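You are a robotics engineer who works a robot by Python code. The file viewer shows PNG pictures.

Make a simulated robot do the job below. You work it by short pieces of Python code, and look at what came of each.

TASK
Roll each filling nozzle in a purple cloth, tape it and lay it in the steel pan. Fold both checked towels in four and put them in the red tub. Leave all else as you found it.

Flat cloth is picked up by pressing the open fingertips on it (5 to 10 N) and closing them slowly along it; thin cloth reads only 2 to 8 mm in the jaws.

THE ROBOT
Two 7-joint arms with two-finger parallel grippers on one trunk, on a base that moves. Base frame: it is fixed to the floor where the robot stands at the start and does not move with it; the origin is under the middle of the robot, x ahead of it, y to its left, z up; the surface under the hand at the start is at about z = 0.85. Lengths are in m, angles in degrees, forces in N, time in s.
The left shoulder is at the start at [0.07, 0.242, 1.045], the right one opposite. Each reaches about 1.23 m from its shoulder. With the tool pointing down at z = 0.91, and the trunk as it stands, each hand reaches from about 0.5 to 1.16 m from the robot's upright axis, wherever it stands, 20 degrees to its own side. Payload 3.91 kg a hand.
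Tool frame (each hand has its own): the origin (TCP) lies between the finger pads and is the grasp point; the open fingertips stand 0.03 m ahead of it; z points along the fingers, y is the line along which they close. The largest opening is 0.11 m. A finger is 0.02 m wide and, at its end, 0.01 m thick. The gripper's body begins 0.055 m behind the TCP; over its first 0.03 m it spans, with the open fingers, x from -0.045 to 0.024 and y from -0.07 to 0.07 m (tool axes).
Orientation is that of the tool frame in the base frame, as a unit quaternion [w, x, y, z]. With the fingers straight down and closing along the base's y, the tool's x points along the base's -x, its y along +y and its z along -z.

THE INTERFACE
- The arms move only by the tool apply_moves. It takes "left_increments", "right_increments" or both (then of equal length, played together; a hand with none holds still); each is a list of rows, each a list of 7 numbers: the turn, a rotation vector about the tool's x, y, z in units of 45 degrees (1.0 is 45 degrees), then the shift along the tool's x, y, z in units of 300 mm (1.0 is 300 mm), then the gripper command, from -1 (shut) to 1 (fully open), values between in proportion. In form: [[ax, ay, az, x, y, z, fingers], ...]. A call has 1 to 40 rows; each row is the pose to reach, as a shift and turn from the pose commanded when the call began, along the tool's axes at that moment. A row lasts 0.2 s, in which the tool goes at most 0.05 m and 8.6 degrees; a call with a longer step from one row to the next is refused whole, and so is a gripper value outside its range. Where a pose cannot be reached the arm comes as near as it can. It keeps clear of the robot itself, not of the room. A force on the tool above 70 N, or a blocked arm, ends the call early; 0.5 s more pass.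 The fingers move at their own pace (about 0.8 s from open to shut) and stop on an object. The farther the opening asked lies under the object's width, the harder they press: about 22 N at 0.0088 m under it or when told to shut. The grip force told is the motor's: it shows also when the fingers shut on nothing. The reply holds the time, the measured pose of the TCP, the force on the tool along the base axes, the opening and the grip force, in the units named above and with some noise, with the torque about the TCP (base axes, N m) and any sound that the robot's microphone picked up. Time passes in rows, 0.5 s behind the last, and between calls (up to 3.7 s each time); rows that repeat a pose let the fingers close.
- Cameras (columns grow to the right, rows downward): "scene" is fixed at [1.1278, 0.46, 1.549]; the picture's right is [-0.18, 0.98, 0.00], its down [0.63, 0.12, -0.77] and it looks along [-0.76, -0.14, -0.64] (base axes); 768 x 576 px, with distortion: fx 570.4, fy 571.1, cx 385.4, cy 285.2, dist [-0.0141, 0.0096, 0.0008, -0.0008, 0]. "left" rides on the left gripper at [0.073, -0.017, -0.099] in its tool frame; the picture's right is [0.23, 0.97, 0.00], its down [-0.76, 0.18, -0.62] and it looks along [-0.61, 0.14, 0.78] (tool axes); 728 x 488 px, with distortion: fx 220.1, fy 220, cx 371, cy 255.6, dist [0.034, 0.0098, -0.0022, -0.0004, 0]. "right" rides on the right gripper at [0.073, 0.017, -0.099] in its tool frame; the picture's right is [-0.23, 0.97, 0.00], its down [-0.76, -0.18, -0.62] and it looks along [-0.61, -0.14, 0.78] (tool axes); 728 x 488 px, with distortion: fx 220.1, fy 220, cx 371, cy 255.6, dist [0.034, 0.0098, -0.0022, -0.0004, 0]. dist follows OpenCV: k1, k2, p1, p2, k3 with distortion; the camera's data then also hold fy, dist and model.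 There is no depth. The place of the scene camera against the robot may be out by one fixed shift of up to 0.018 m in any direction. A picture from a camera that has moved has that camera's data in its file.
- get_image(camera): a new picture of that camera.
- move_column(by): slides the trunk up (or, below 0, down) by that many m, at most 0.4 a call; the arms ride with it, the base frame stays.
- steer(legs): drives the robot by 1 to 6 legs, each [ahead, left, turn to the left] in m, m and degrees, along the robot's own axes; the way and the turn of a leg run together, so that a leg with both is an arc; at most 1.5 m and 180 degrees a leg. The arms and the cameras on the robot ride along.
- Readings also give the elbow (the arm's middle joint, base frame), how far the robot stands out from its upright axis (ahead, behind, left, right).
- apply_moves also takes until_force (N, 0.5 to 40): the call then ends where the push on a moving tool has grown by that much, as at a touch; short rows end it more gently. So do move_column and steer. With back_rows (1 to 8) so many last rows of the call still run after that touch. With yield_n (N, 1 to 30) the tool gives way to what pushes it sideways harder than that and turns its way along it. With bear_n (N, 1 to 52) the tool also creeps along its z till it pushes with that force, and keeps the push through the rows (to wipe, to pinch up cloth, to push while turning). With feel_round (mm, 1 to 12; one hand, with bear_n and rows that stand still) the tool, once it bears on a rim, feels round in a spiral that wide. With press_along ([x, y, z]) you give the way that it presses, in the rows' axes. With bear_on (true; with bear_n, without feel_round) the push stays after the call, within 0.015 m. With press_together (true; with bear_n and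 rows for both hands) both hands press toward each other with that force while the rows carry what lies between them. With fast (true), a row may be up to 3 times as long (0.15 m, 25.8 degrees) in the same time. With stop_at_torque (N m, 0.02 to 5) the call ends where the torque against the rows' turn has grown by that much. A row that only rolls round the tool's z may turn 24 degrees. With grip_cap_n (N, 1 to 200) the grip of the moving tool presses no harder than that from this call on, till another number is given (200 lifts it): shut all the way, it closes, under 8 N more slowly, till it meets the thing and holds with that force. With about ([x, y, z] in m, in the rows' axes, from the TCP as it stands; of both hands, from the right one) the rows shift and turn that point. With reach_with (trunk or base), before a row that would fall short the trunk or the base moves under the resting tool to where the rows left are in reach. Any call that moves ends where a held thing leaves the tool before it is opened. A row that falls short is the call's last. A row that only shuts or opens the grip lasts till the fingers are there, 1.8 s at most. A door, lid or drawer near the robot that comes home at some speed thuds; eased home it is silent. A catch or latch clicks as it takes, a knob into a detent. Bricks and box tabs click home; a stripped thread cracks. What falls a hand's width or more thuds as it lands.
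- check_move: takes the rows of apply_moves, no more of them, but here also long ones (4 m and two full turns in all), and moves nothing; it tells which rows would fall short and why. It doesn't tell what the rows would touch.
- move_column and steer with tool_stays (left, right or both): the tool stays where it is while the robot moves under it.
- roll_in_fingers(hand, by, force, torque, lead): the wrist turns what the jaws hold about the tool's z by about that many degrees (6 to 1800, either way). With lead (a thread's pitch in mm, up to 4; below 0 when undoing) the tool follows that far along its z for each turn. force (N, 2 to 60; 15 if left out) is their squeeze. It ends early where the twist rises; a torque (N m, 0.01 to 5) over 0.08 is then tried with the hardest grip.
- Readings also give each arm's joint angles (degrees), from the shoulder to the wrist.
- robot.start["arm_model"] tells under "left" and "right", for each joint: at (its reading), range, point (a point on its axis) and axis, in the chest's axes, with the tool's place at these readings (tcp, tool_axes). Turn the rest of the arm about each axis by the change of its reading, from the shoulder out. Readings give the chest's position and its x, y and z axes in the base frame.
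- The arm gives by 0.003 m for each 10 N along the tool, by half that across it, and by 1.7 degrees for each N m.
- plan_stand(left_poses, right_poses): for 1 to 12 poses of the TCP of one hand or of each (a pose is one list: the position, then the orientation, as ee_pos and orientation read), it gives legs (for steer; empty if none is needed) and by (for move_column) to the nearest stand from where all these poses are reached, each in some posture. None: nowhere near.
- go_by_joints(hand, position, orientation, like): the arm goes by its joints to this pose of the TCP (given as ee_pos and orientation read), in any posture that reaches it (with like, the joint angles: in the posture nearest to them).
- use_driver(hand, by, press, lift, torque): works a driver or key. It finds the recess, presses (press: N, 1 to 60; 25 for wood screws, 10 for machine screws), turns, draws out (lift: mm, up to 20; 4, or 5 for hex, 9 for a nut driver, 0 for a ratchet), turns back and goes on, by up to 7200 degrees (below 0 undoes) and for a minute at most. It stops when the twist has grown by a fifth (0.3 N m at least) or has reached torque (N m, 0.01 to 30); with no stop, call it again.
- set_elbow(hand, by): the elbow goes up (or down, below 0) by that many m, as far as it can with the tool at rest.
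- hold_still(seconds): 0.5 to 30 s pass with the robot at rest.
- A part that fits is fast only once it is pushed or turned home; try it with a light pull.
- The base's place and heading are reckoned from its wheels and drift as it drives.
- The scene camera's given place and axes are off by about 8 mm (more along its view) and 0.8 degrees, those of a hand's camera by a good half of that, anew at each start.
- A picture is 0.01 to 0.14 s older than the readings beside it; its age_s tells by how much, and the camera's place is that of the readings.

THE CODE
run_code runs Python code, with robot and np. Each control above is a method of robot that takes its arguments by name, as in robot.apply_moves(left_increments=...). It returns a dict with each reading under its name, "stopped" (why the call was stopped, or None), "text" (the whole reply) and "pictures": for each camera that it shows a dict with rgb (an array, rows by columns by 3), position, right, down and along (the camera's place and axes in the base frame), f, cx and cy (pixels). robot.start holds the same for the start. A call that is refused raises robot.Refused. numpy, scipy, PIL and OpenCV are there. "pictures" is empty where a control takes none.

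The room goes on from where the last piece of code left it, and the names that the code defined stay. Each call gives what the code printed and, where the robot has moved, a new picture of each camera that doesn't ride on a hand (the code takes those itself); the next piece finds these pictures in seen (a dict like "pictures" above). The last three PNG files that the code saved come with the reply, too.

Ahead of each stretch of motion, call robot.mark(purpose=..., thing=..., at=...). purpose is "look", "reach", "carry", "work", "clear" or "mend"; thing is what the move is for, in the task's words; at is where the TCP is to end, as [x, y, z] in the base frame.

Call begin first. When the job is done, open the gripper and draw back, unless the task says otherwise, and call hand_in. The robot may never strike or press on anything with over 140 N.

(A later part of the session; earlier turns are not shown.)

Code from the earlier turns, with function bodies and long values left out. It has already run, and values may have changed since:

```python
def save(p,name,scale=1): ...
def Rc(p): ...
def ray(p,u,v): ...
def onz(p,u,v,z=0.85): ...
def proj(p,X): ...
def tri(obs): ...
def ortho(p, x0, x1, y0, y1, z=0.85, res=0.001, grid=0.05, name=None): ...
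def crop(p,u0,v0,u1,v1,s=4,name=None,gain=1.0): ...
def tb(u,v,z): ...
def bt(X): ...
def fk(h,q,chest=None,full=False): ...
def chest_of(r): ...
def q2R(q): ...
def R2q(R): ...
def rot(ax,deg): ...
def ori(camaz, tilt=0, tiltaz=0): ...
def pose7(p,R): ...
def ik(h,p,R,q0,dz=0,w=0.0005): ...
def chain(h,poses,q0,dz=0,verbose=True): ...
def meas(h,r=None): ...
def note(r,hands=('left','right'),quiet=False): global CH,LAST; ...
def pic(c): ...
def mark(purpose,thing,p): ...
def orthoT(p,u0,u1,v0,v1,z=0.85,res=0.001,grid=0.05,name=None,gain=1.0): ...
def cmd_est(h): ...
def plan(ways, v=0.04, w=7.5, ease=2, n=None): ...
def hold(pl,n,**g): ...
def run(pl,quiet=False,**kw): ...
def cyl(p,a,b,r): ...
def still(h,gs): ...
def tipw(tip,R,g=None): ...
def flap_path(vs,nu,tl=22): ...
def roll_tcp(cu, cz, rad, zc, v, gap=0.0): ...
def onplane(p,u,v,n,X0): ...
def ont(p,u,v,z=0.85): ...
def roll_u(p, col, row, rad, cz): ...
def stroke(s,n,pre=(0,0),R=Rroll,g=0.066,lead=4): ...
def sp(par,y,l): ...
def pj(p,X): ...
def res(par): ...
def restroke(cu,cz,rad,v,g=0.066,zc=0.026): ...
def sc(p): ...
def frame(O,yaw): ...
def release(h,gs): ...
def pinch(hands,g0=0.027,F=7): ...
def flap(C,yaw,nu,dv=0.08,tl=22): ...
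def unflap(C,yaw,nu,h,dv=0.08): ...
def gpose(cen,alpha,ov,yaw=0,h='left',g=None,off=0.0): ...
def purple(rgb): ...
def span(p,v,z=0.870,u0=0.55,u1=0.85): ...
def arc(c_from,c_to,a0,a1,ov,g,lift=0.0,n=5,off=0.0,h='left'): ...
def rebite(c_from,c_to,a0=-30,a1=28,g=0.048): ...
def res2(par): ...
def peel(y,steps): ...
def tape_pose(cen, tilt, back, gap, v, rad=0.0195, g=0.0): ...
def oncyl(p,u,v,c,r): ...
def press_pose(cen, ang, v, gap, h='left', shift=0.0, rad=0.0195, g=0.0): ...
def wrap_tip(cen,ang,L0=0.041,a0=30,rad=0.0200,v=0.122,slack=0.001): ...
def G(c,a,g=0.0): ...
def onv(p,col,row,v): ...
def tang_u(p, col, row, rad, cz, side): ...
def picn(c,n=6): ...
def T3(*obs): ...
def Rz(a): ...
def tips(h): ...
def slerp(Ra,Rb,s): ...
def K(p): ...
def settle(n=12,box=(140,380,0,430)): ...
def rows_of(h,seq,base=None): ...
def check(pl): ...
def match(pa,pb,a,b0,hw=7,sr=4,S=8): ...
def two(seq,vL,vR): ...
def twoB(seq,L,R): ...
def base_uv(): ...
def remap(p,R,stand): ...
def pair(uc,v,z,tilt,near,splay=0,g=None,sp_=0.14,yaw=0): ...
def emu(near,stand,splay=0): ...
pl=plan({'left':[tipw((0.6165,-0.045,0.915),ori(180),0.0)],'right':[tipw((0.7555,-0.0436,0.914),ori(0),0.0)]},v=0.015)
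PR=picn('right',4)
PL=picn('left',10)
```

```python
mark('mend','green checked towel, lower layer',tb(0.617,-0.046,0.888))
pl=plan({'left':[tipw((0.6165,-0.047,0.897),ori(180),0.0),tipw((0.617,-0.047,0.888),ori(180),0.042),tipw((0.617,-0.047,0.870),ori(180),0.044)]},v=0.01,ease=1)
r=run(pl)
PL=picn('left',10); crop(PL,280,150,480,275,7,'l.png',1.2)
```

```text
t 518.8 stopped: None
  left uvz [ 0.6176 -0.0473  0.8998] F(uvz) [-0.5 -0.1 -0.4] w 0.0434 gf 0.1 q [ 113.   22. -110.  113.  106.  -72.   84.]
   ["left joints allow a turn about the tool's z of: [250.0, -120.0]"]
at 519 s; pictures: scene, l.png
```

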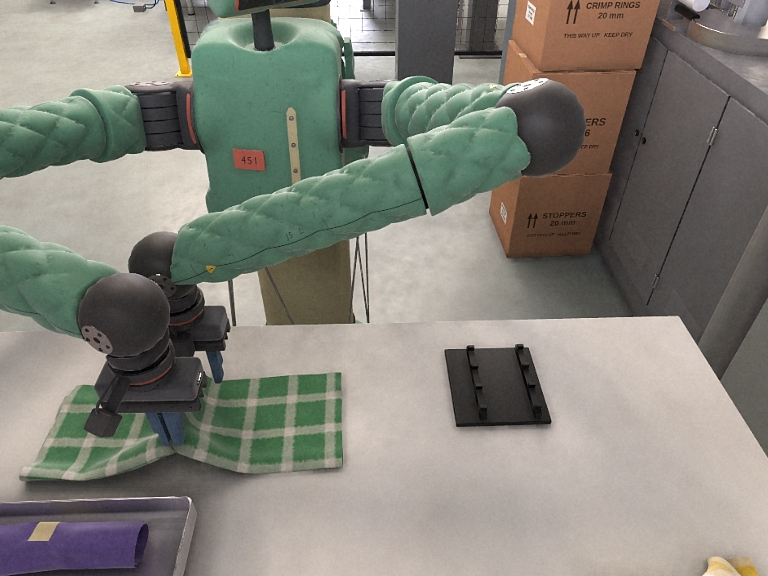

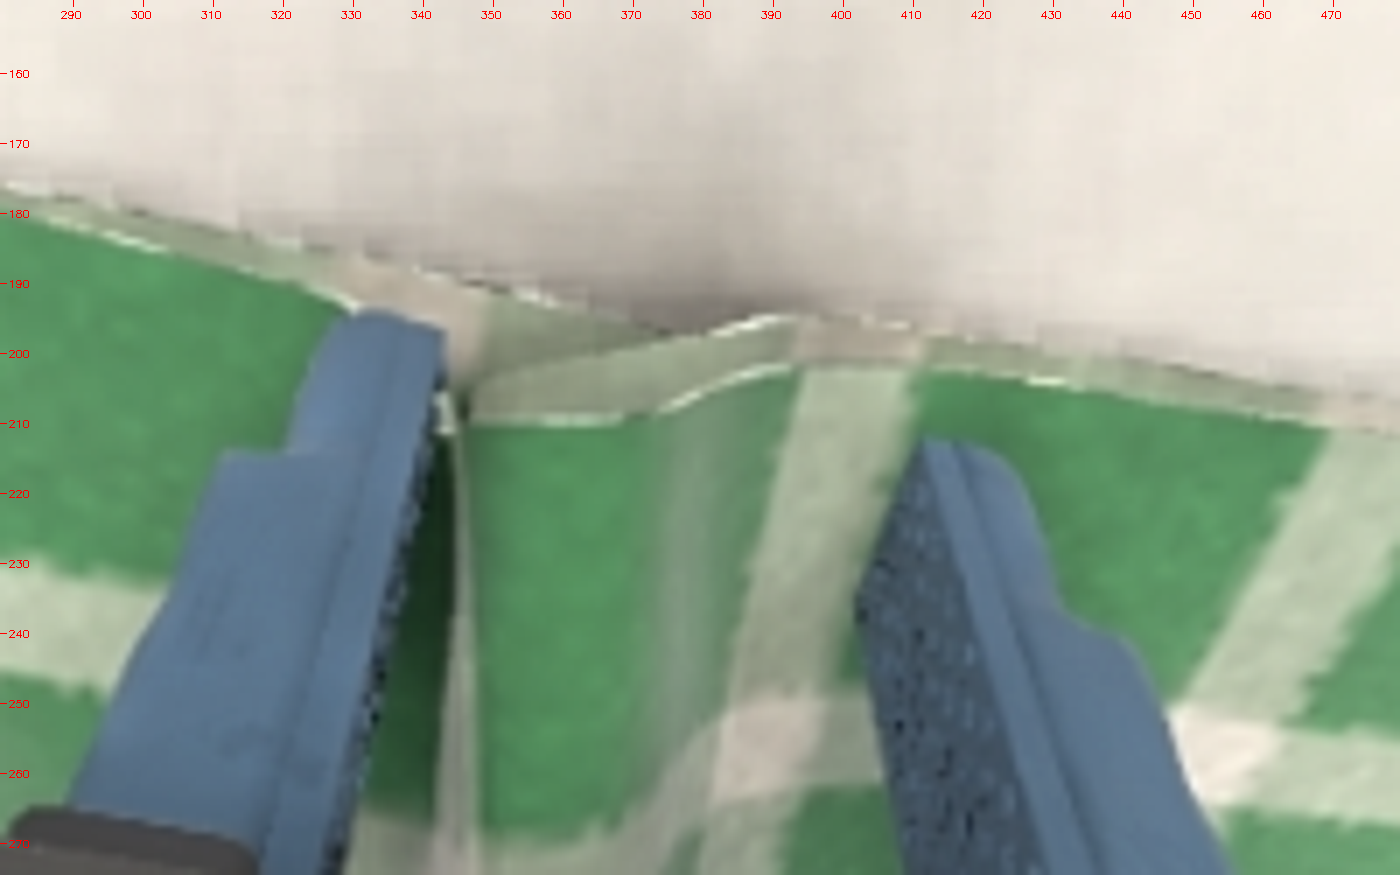

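```python
def onu(p,c,r_,u):
    a=ont(p,c,r_,0.85); o=bt(p['position']); return np.round(o+(a-o)*(u-o[0])/(a[0]-o[0]),4)
for c in [(300,180),(330,186),(360,193),(392,194.5),(420,197),(460,205)]: print('flat',c,np.round(ont(PL,*c,0.8515),4))
for c in [(377,197.5),(365,200),(355,202.5),(347,205)]: print('bottom',c,onu(PL,*c,0.600),onu(PL,*c,0.603))
for c in [(392,201.5),(375,208),(360,210),(346,210),(343,206),(330,192)]: print('top',c,onu(PL,*c,0.603),onu(PL,*c,0.606))
PL=picn('left',10); crop(PL,320,180,400,240,16,'l.png',1.2); save(PL,'l2.png',2)
PR=picn('right',6); save(PR,'r.png',2)
```

```text
flat (300, 180) [ 0.6051 -0.0977  0.8515]
flat (330, 186) [ 0.6045 -0.078   0.8515]
flat (360, 193) [ 0.6046 -0.0572  0.8515]
flat (392, 194.5) [ 0.6006 -0.0353  0.8515]
flat (420, 197) [ 0.598  -0.0157  0.8515]
flat (460, 205) [0.5973 0.0144 0.8515]
bottom (377, 197.5) [ 0.6    -0.0466  0.8638] [ 0.603  -0.0456  0.8565]
bottom (365, 200) [ 0.6    -0.0543  0.8715] [ 0.603  -0.0538  0.8647]
bottom (355, 202.5) [ 0.6    -0.0602  0.878 ] [ 0.603  -0.06    0.8715]
bottom (347, 205) [ 0.6    -0.0645  0.8834] [ 0.603  -0.0645  0.8772]
top (392, 201.5) [ 0.603  -0.0351  0.8576] [ 0.606  -0.0336  0.8505]
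top (375, 208) [ 0.603  -0.0473  0.8731] [ 0.606  -0.0465  0.8667]
top (360, 210) [ 0.603  -0.0566  0.88  ] [ 0.606  -0.0562  0.874 ]
top (346, 210) [ 0.603  -0.0646  0.8837] [ 0.606  -0.0646  0.8778]
top (343, 206) [ 0.603  -0.0667  0.8796] [ 0.606  -0.0668  0.8735]
top (330, 192) [ 0.603  -0.0763  0.8644] [ 0.606  -0.077   0.8576]
at 519 s; pictures: l.png, l2.png, r.png
```

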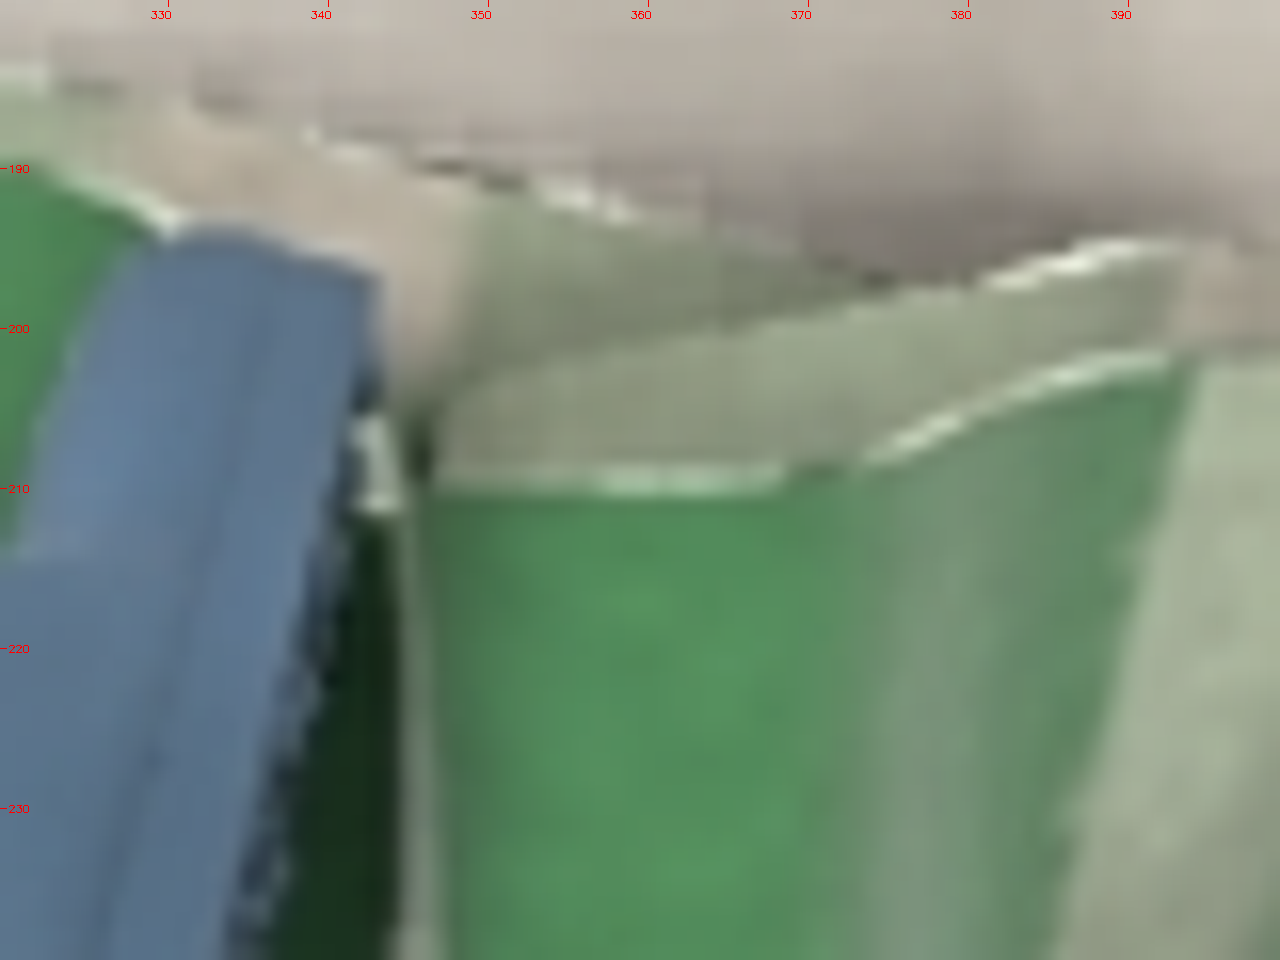

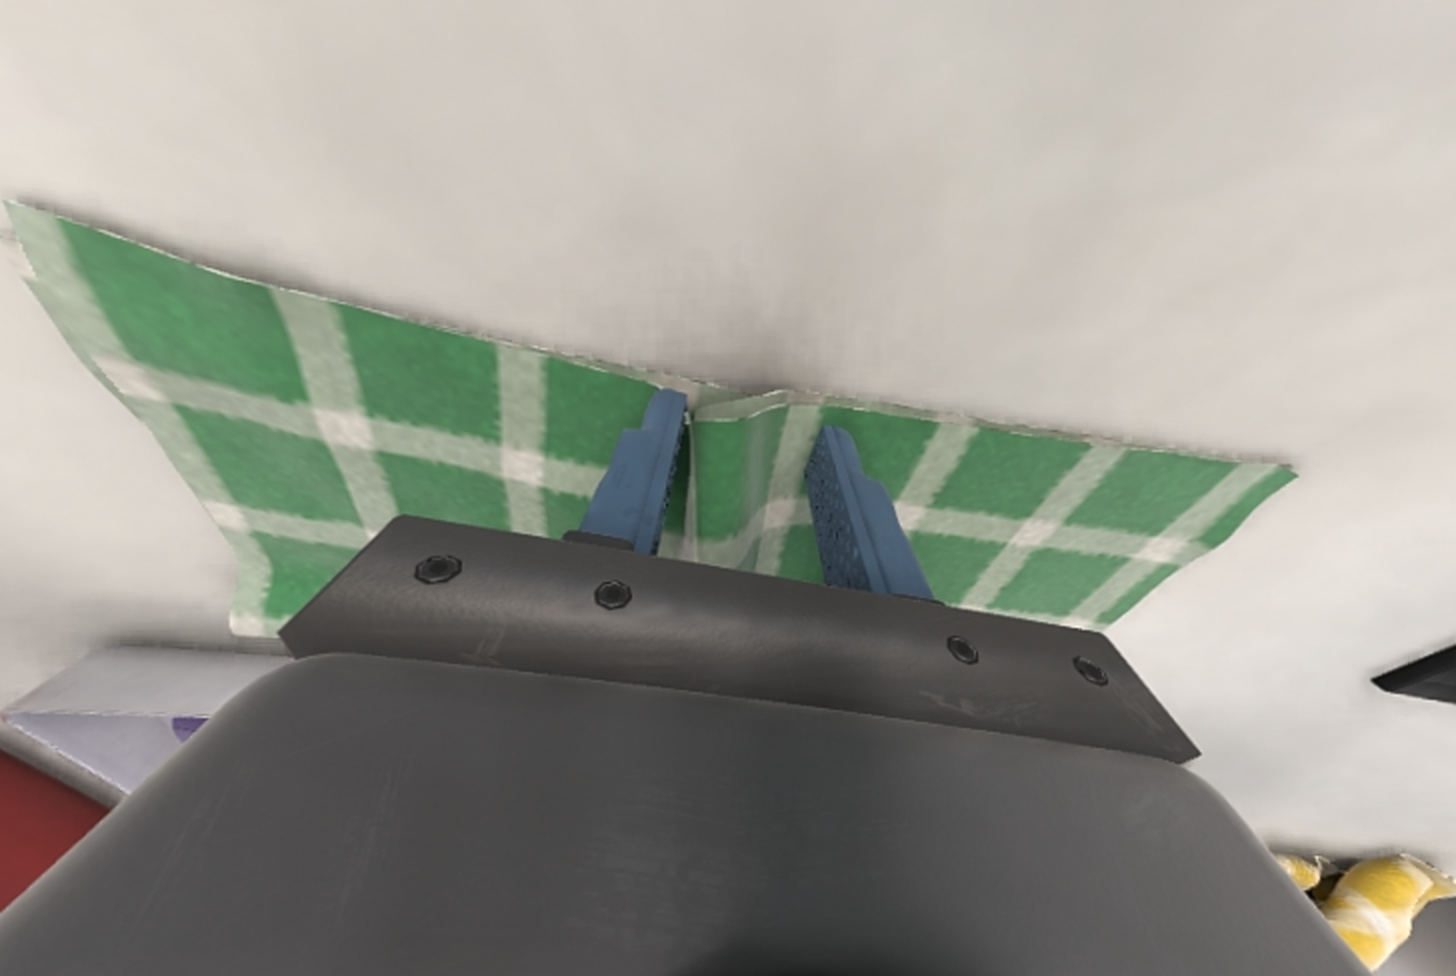

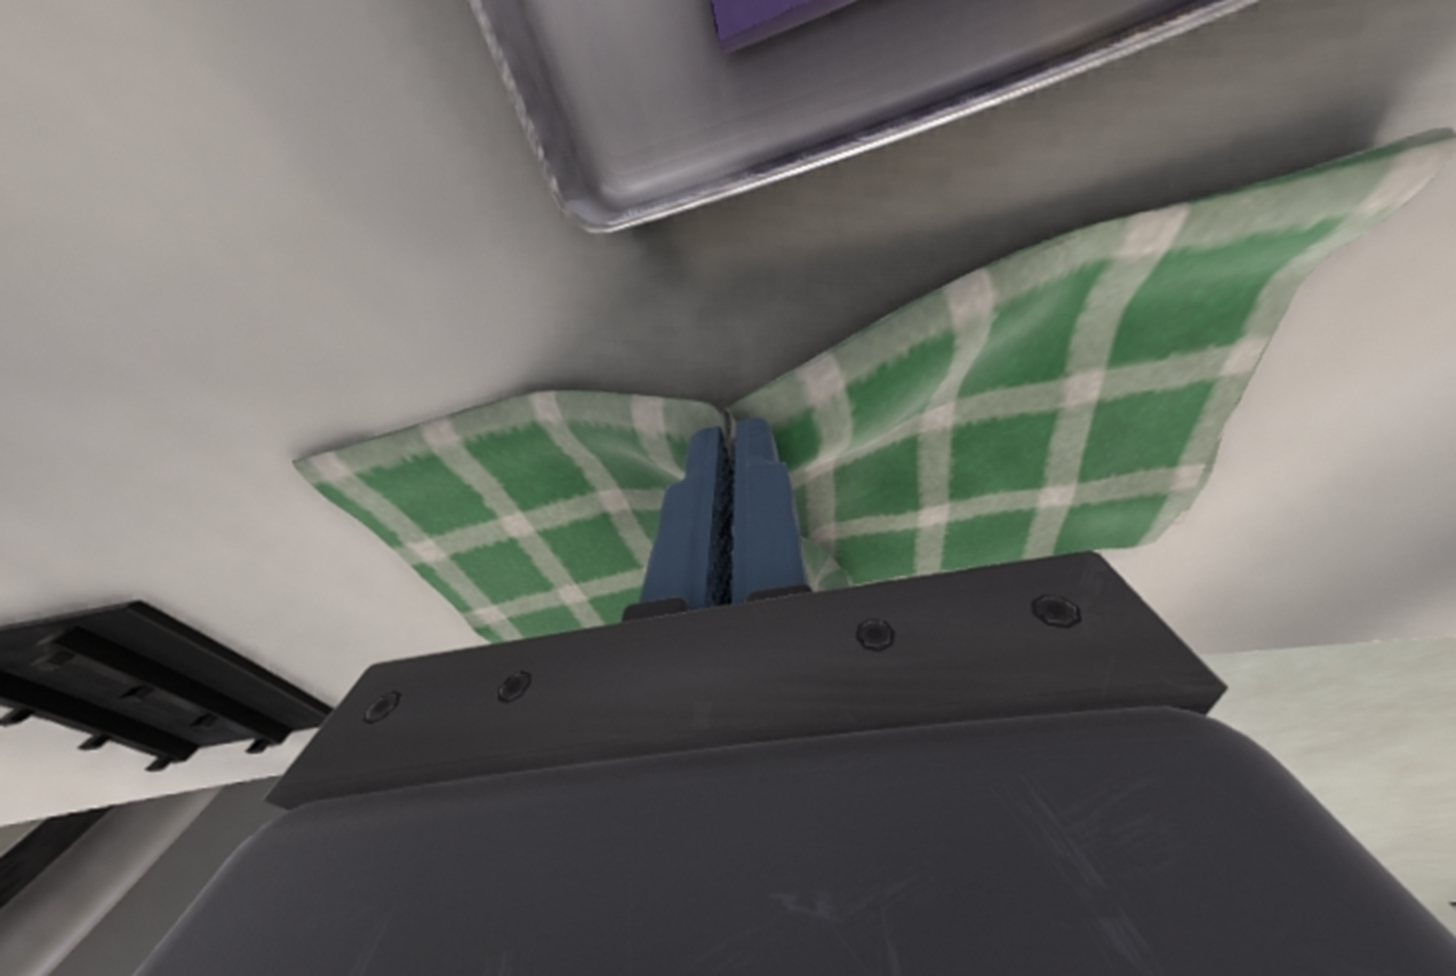

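```python
Rt=ori(180,30,90)
pl=plan({'left':[tipw((0.618,-0.050,0.872),Rt,0.044)]},v=0.01,w=6,ease=1)
ws=[0.036,0.028,0.02,0.012,0.0,0.0,0.0]; fs=[0.0,0.2,0.4,0.6,0.8,1.0,1.0]
for w_,f in zip(ws,fs): pl['left'].append(tipw((0.618,-0.050+0.006*f,0.872-0.010*f),Rt,w_))
if check(pl):
    r=run(pl)
    PL=picn('left',10); crop(PL,280,150,480,275,7,'l.png',1.2)
```

```text
13 rows; every row is in reach
t 522.1 stopped: None
  left uvz [ 0.6181 -0.0597  0.8884] F(uvz) [1.2 0.4 2.7] w 0.0048 gf 5.0 q [ 117.    7. -118.  105.  110.  -92.   86.]
   ["left joints allow a turn about the tool's z of: [260.0, -100.0]"]
at 522 s; pictures: scene, l.png
```

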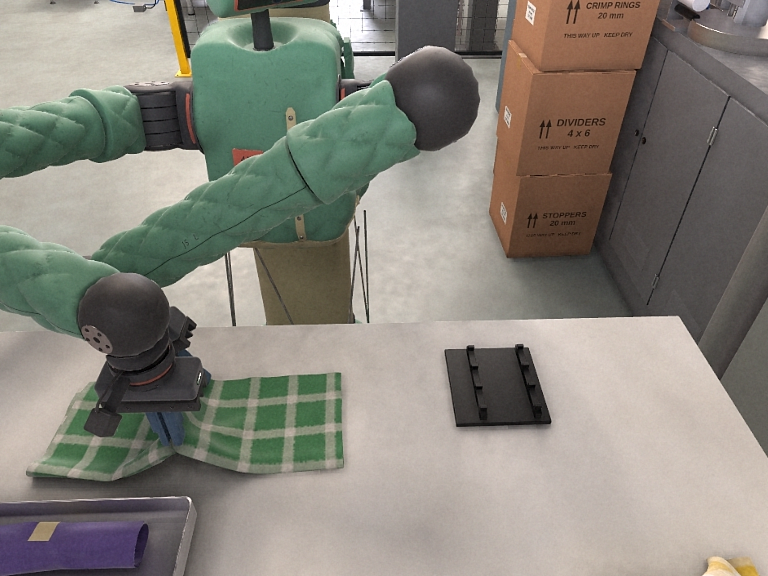

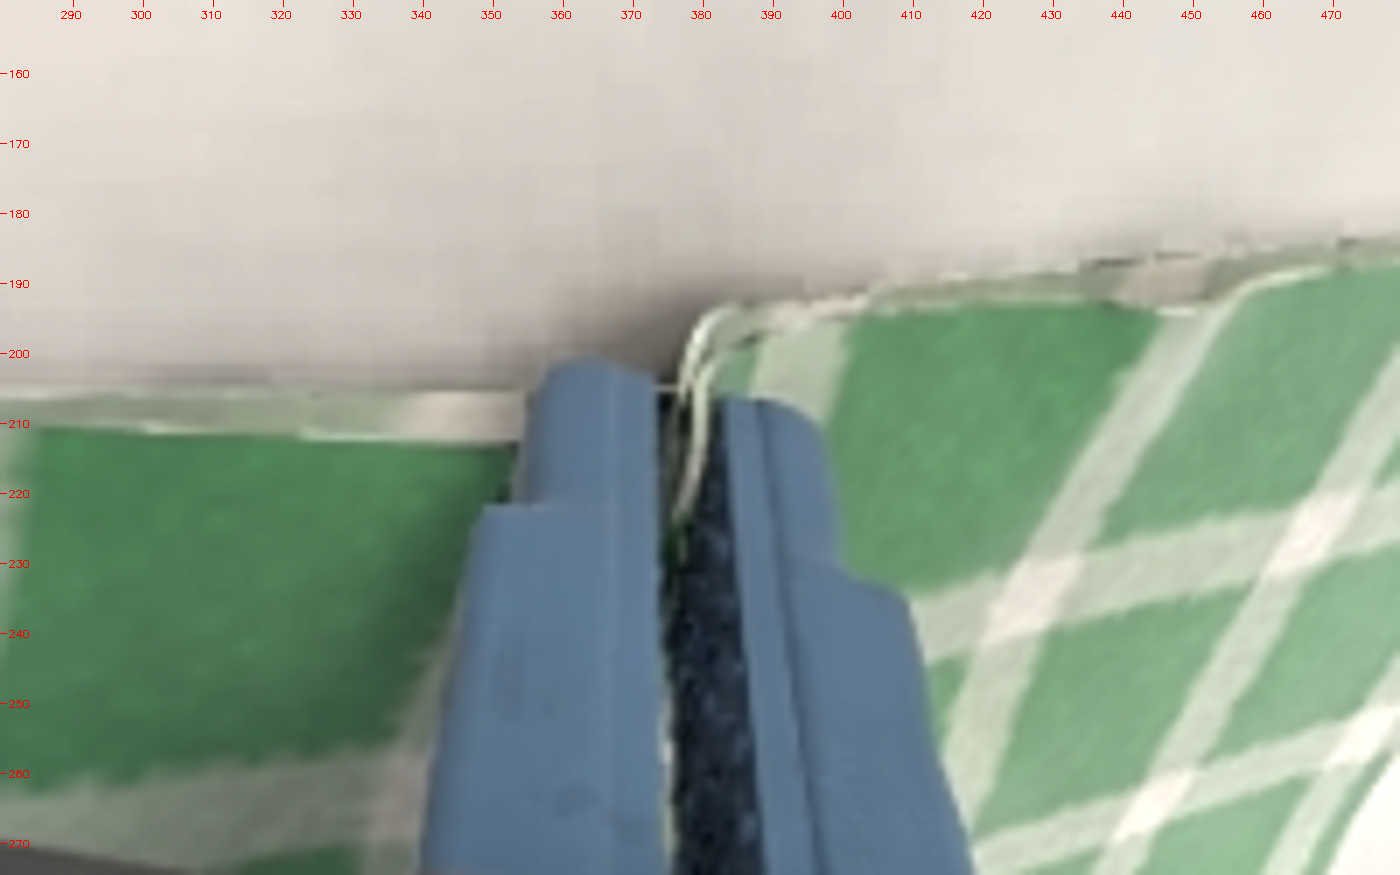

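```python
p_=bt(meas('left')[0])+[0,0,0.0015]
r=run({'left':[(p_,Rt,0.0),(p_,Rt,0.0085),(p_,Rt,0.0),(p_,Rt,0.0)]})
PL=picn('left',10); crop(PL,330,170,430,260,10,'l.png',1.2)
```

```text
t 523.7 stopped: None
  left uvz [ 0.6184 -0.0587  0.8903] F(uvz) [0.6 1.1 0.6] w 0.0042 gf 22.4 q [ 117.    7. -118.  105.  110.  -92.   85.]
   ["left joints allow a turn about the tool's z of: [260.0, -100.0]"]
at 524 s; pictures: scene, l.png
```

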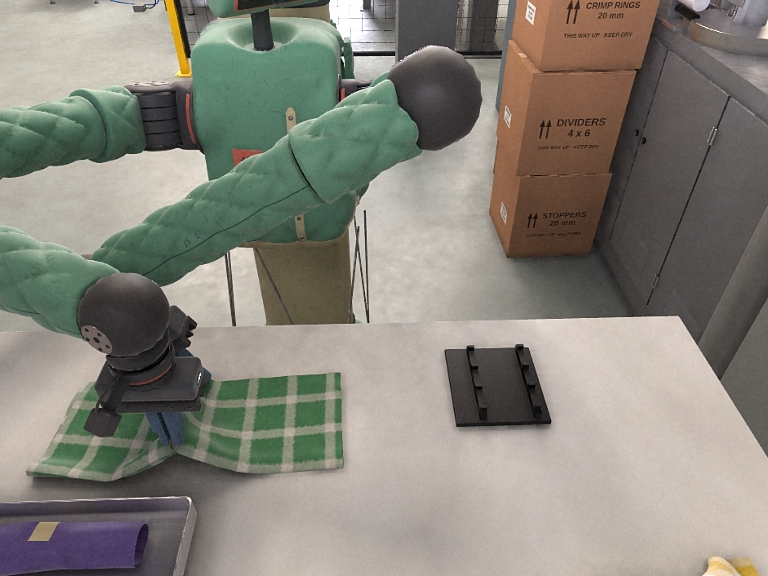

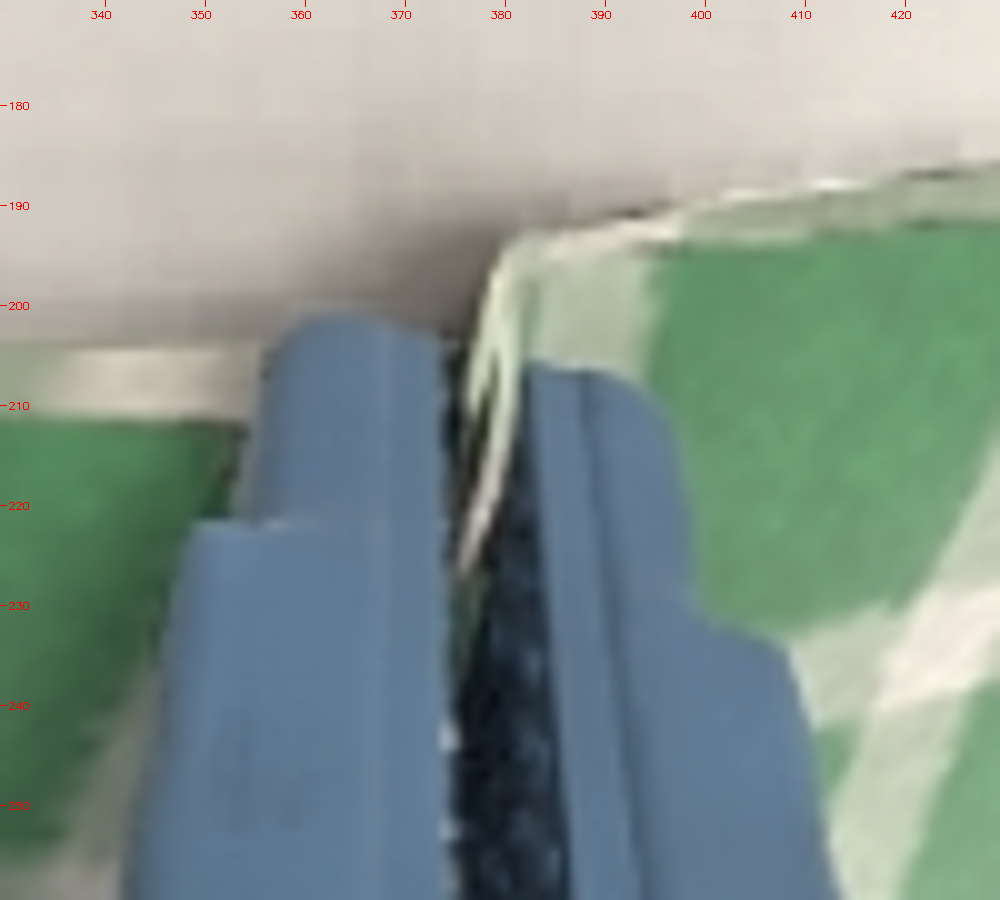

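```python
mark('work','green checked towel, second fold',tb(0.617,-0.044,1.24))
pl=plan({'left':[tipw((0.619,-0.044,0.885),ori(180,20,90),0.0),tipw((0.618,-0.044,0.945),ori(180),0.0)],'right':[tipw((0.7555,-0.0436,0.915),ori(0),0.0),tipw((0.7555,-0.0436,0.95),ori(0),0.0)]},v=0.018,w=6)
r=run(pl)
PS=picn('scene',4); PL=picn('left',4); PR=picn('right',4)
save(PL,'l.png',2); save(PR,'r.png',2)
```

```text
t 525.7 stopped: None
  left uvz [ 0.6174 -0.0439  0.9743] F(uvz) [-0.6  0.1 -0.8] w 0.0042 gf 22.1 q [ 118.   23. -107.  112.  111.  -76.   82.]
  right uvz [ 0.7556 -0.0423  0.9802] F(uvz) [-0.1 -0.1  0. ] w 0.0039 gf 21.9 q [ 108.   31. -100.   98.  -76.   88.   66.]
   ["left joints allow a turn about the tool's z of: [260.0, -120.0]", "right joints allow a turn about the tool's z of: [110.0, -230.0]"]
at 526 s; pictures: scene, l.png, r.png
```

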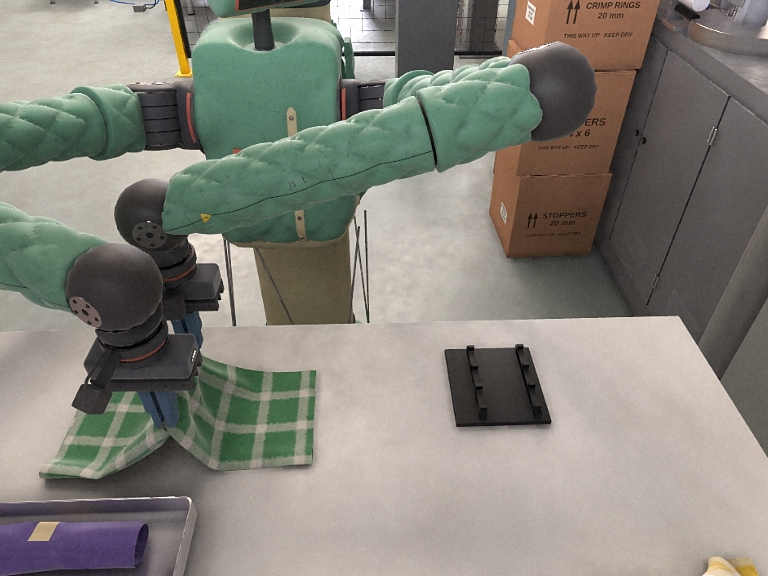

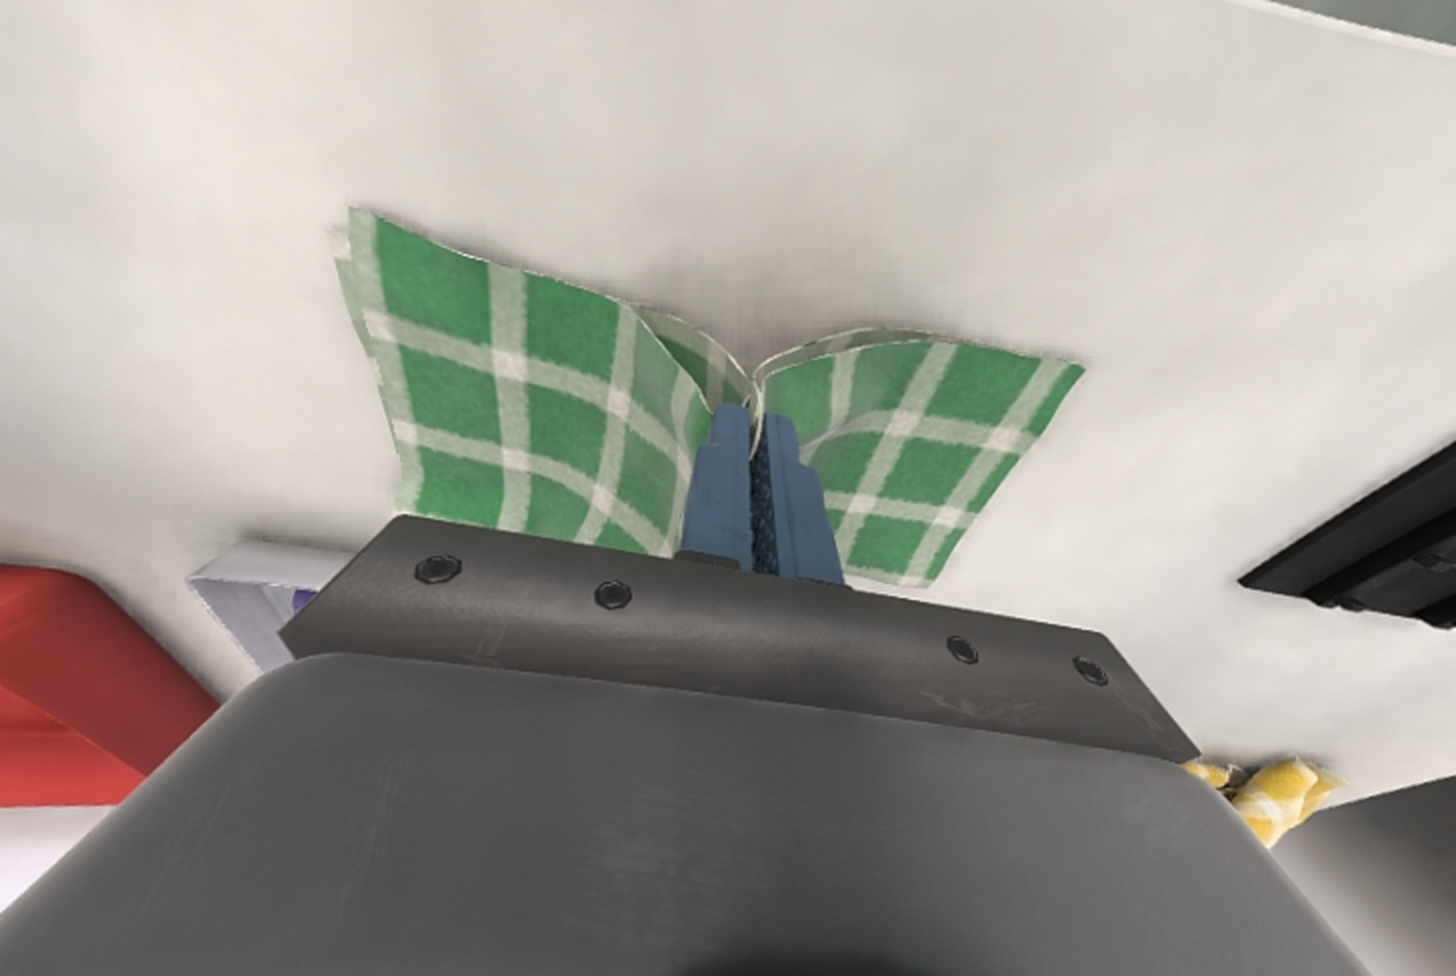

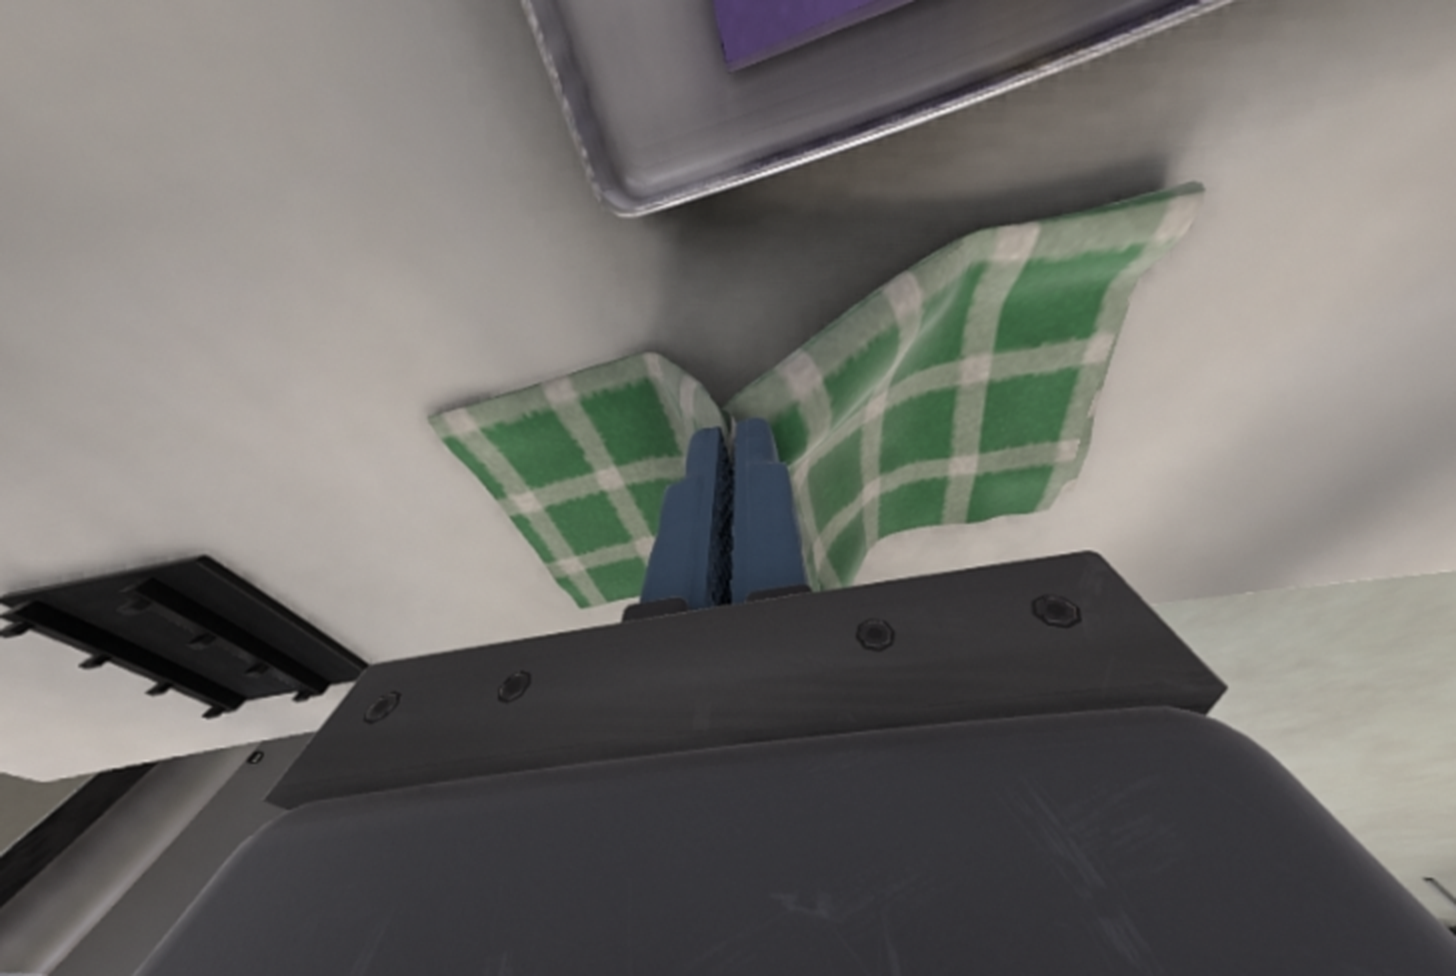

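```python
pl=plan({'left':[tipw((0.618,-0.044,1.06),ori(180),0.0),tipw((0.630,-0.046,1.14),ori(180),0.0),tipw((0.73,-0.06,1.215),ori(180),0.0)],
         'right':[tipw((0.7555,-0.044,1.065),ori(0),0.0),tipw((0.768,-0.046,1.145),ori(0),0.0),tipw((0.868,-0.06,1.22),ori(0),0.0)]},v=[0.022,0.022,0.025])
if check(pl):
    r=run(pl)
    PS=settle(box=(0,330,150,560)); PL=picn('left',4); PR=picn('right',4)
    save(PL,'l.png',2); save(PR,'r.png',2)
```

```text
16 rows; every row is in reach
t 529.4 stopped: None
  left uvz [ 0.7286 -0.0596  1.2462] F(uvz) [-0.3 -0.1 -1.1] w 0.0039 gf 22.0 q [127.  16. -99.  82. 124. -97.  64.]
  right uvz [ 0.8674 -0.0613  1.2501] F(uvz) [-0.1  0.1 -0.3] w 0.0039 gf 22.6 q [118.  20. -94.  65. -68. 106.  47.]
   ["left joints allow a turn about the tool's z of: [210.0, -60.0]", "right joints allow a turn about the tool's z of: [130.0, -220.0]"]
529.4 521; 529.4 85; 529.4 0;
at 530 s; pictures: scene, l.png, r.png
```

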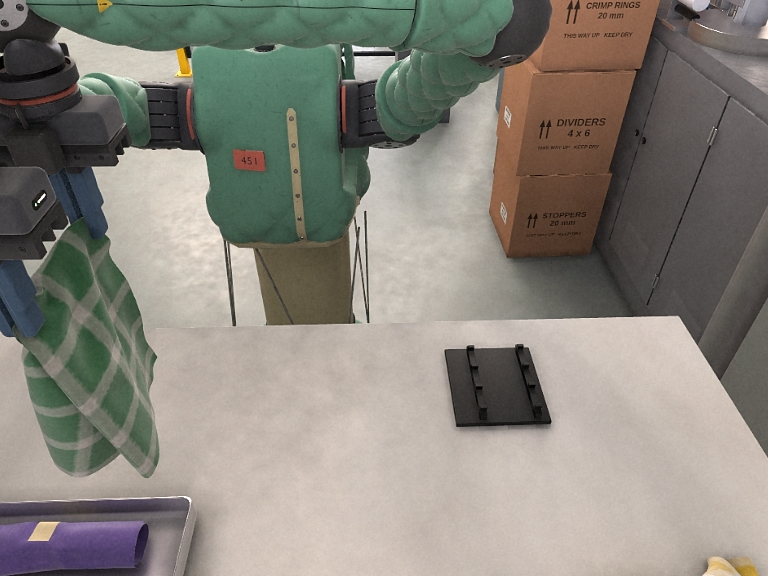

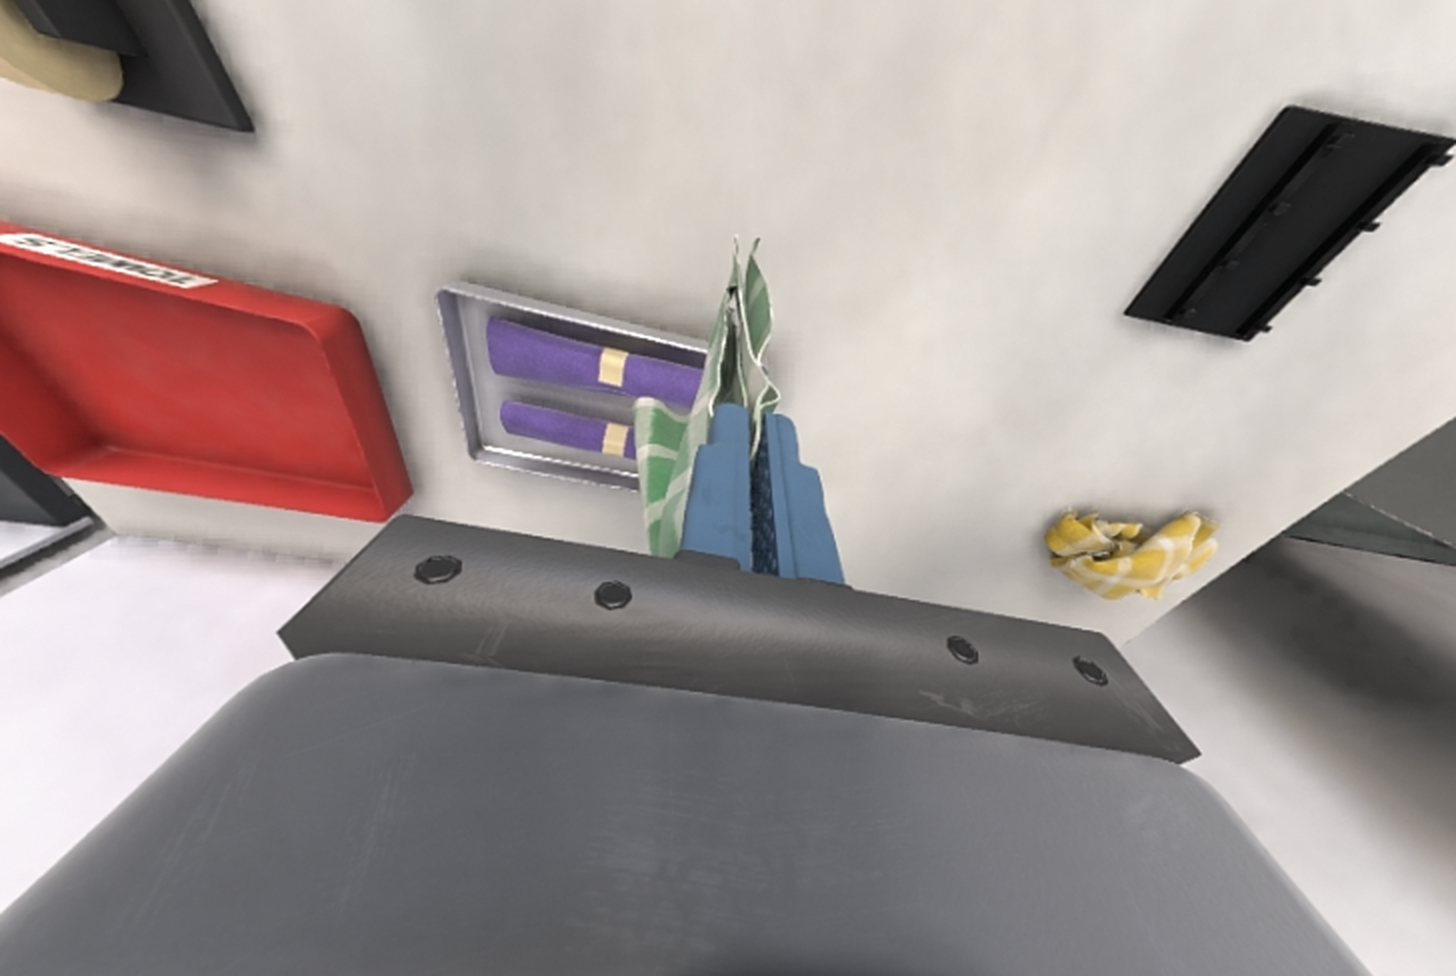

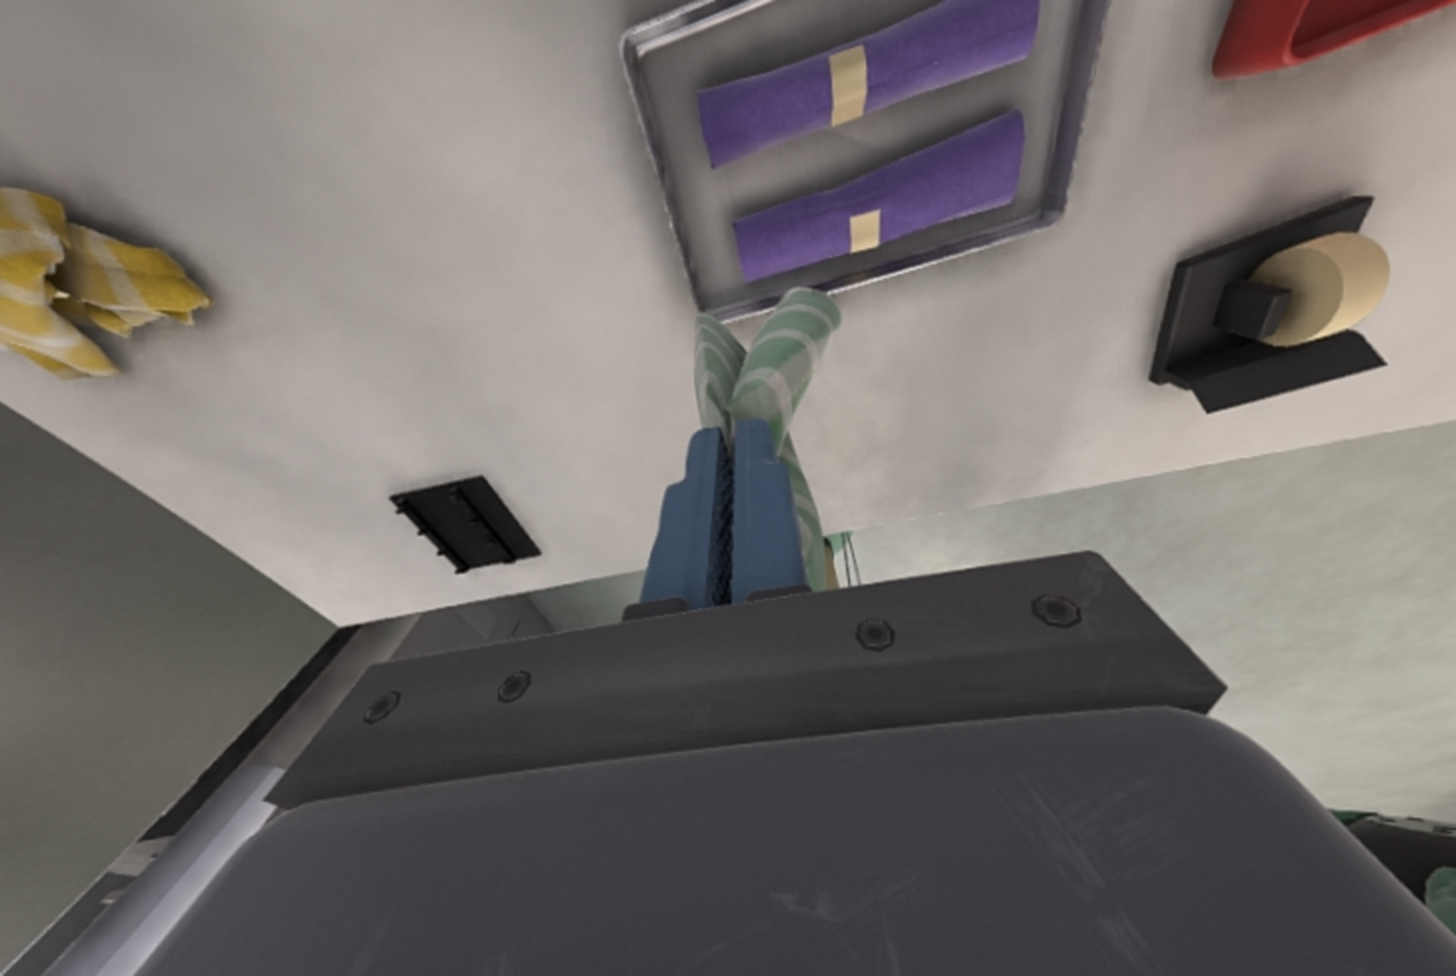

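```python
YL1=PL; YR1=PR
def emu2(stand,near='left',splay=0,LAY=LAY):
    seq={'left':[],'right':[]}
    for v,z,t in LAY:
        for h,x in pair(1.01,v,z,t,near,splay,0.0).items(): seq[h].append((*remap(x[0],x[1],stand),0.0))
    r=robot.check_move(**{h+'_increments':rows_of(h,s) for h,s in seq.items()}); print(stand,':',r['text'][:500]); return 'every row is in reach' in r['text']
for st in [(0.13,-0.55,0),(0.13,-0.58,0),(0.15,-0.57,0),(0.11,-0.57,0)]: emu2(st)
print('tub',[np.round(ont(PL,*c,0.915),3) for c in [(156,164),(194,260),(22,236)]],[np.round(ont(PL,*c,0.85),3) for c in [(178,156),(206,248)]])
```

```text
(0.13, -0.55, 0) : every row is in reach
(0.13, -0.58, 0) : every row is in reach
(0.15, -0.57, 0) : every row is in reach
(0.11, -0.57, 0) : left hand would fall short: row 1, 2 (row 1: the arm would meet the other arm; short by 0.011 m and 0.0 degrees; another posture of the arm reaches the last pose; with reach_with the robot looks for a place from which the rows are in reach)
tub [array([ 0.87 , -0.427,  0.915]), array([ 1.102, -0.425,  0.915]), array([ 1.105, -0.733,  0.915])] [array([ 0.874, -0.433,  0.85 ]), array([ 1.116, -0.436,  0.85 ])]
at 530 s; pictures: scene
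```

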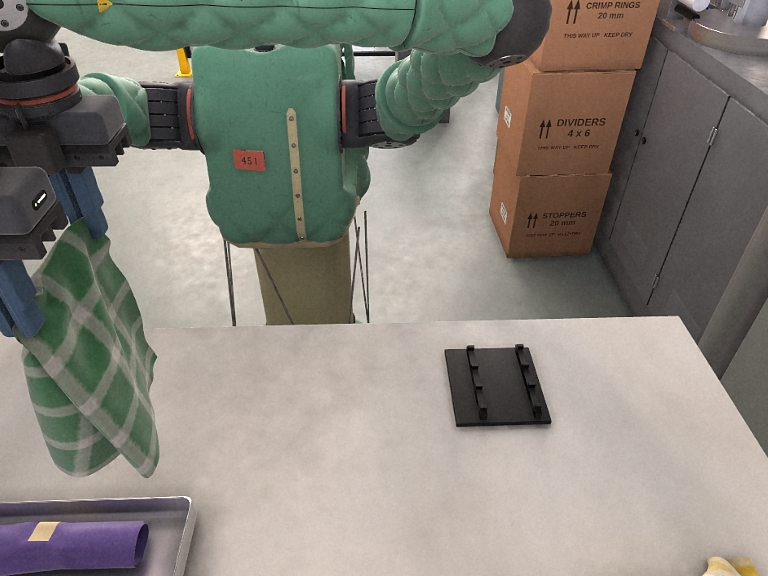

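```python
mark('carry','green checked towel, to the red tub',tb(0.93,-0.495,0.91))
r=note(robot.steer(legs=[[0.177,-0.593,0]]))
print(base_uv(), [l for l in r['text'].split('\n') if not l.startswith(('left_','right_'))])
PL=picn('left',6); PR=picn('right',6)
save(PL,'l.png',2); save(PR,'r.png',2)
```

```text
t 534.5 stopped: None
  left uvz [ 0.9139 -0.6303  1.2451] F(uvz) [-0.4 -0.1 -1. ] w 0.0039 gf 22.1 q [126.  16. -99.  82. 124. -97.  64.]
  right uvz [ 1.0525 -0.6311  1.2498] F(uvz) [ 0.2 -0.  -0.4] w 0.0039 gf 21.9 q [118.  20. -94.  65. -68. 106.  47.]
(np.float64(0.15601049404830708), np.float64(-0.5655411264857784), 0.3000000000000007) ['t: 534.5', 'trunk travel left (down, up): [-0.495, 0.445]', 'robot x, y, heading: [0.272, -0.5198, 12.5]', 'stands out: [0.99, 0.27, 0.44, 0.49]', 'chest position: [0.2859, -0.5154, 1.0491]', 'chest axes: [[0.9757, 0.2189, -0.0113], [-0.2189, 0.9758, 0.0011], [0.0113, 0.0014, 0.9999]]']
at 537 s; pictures: scene, l.png, r.png
```

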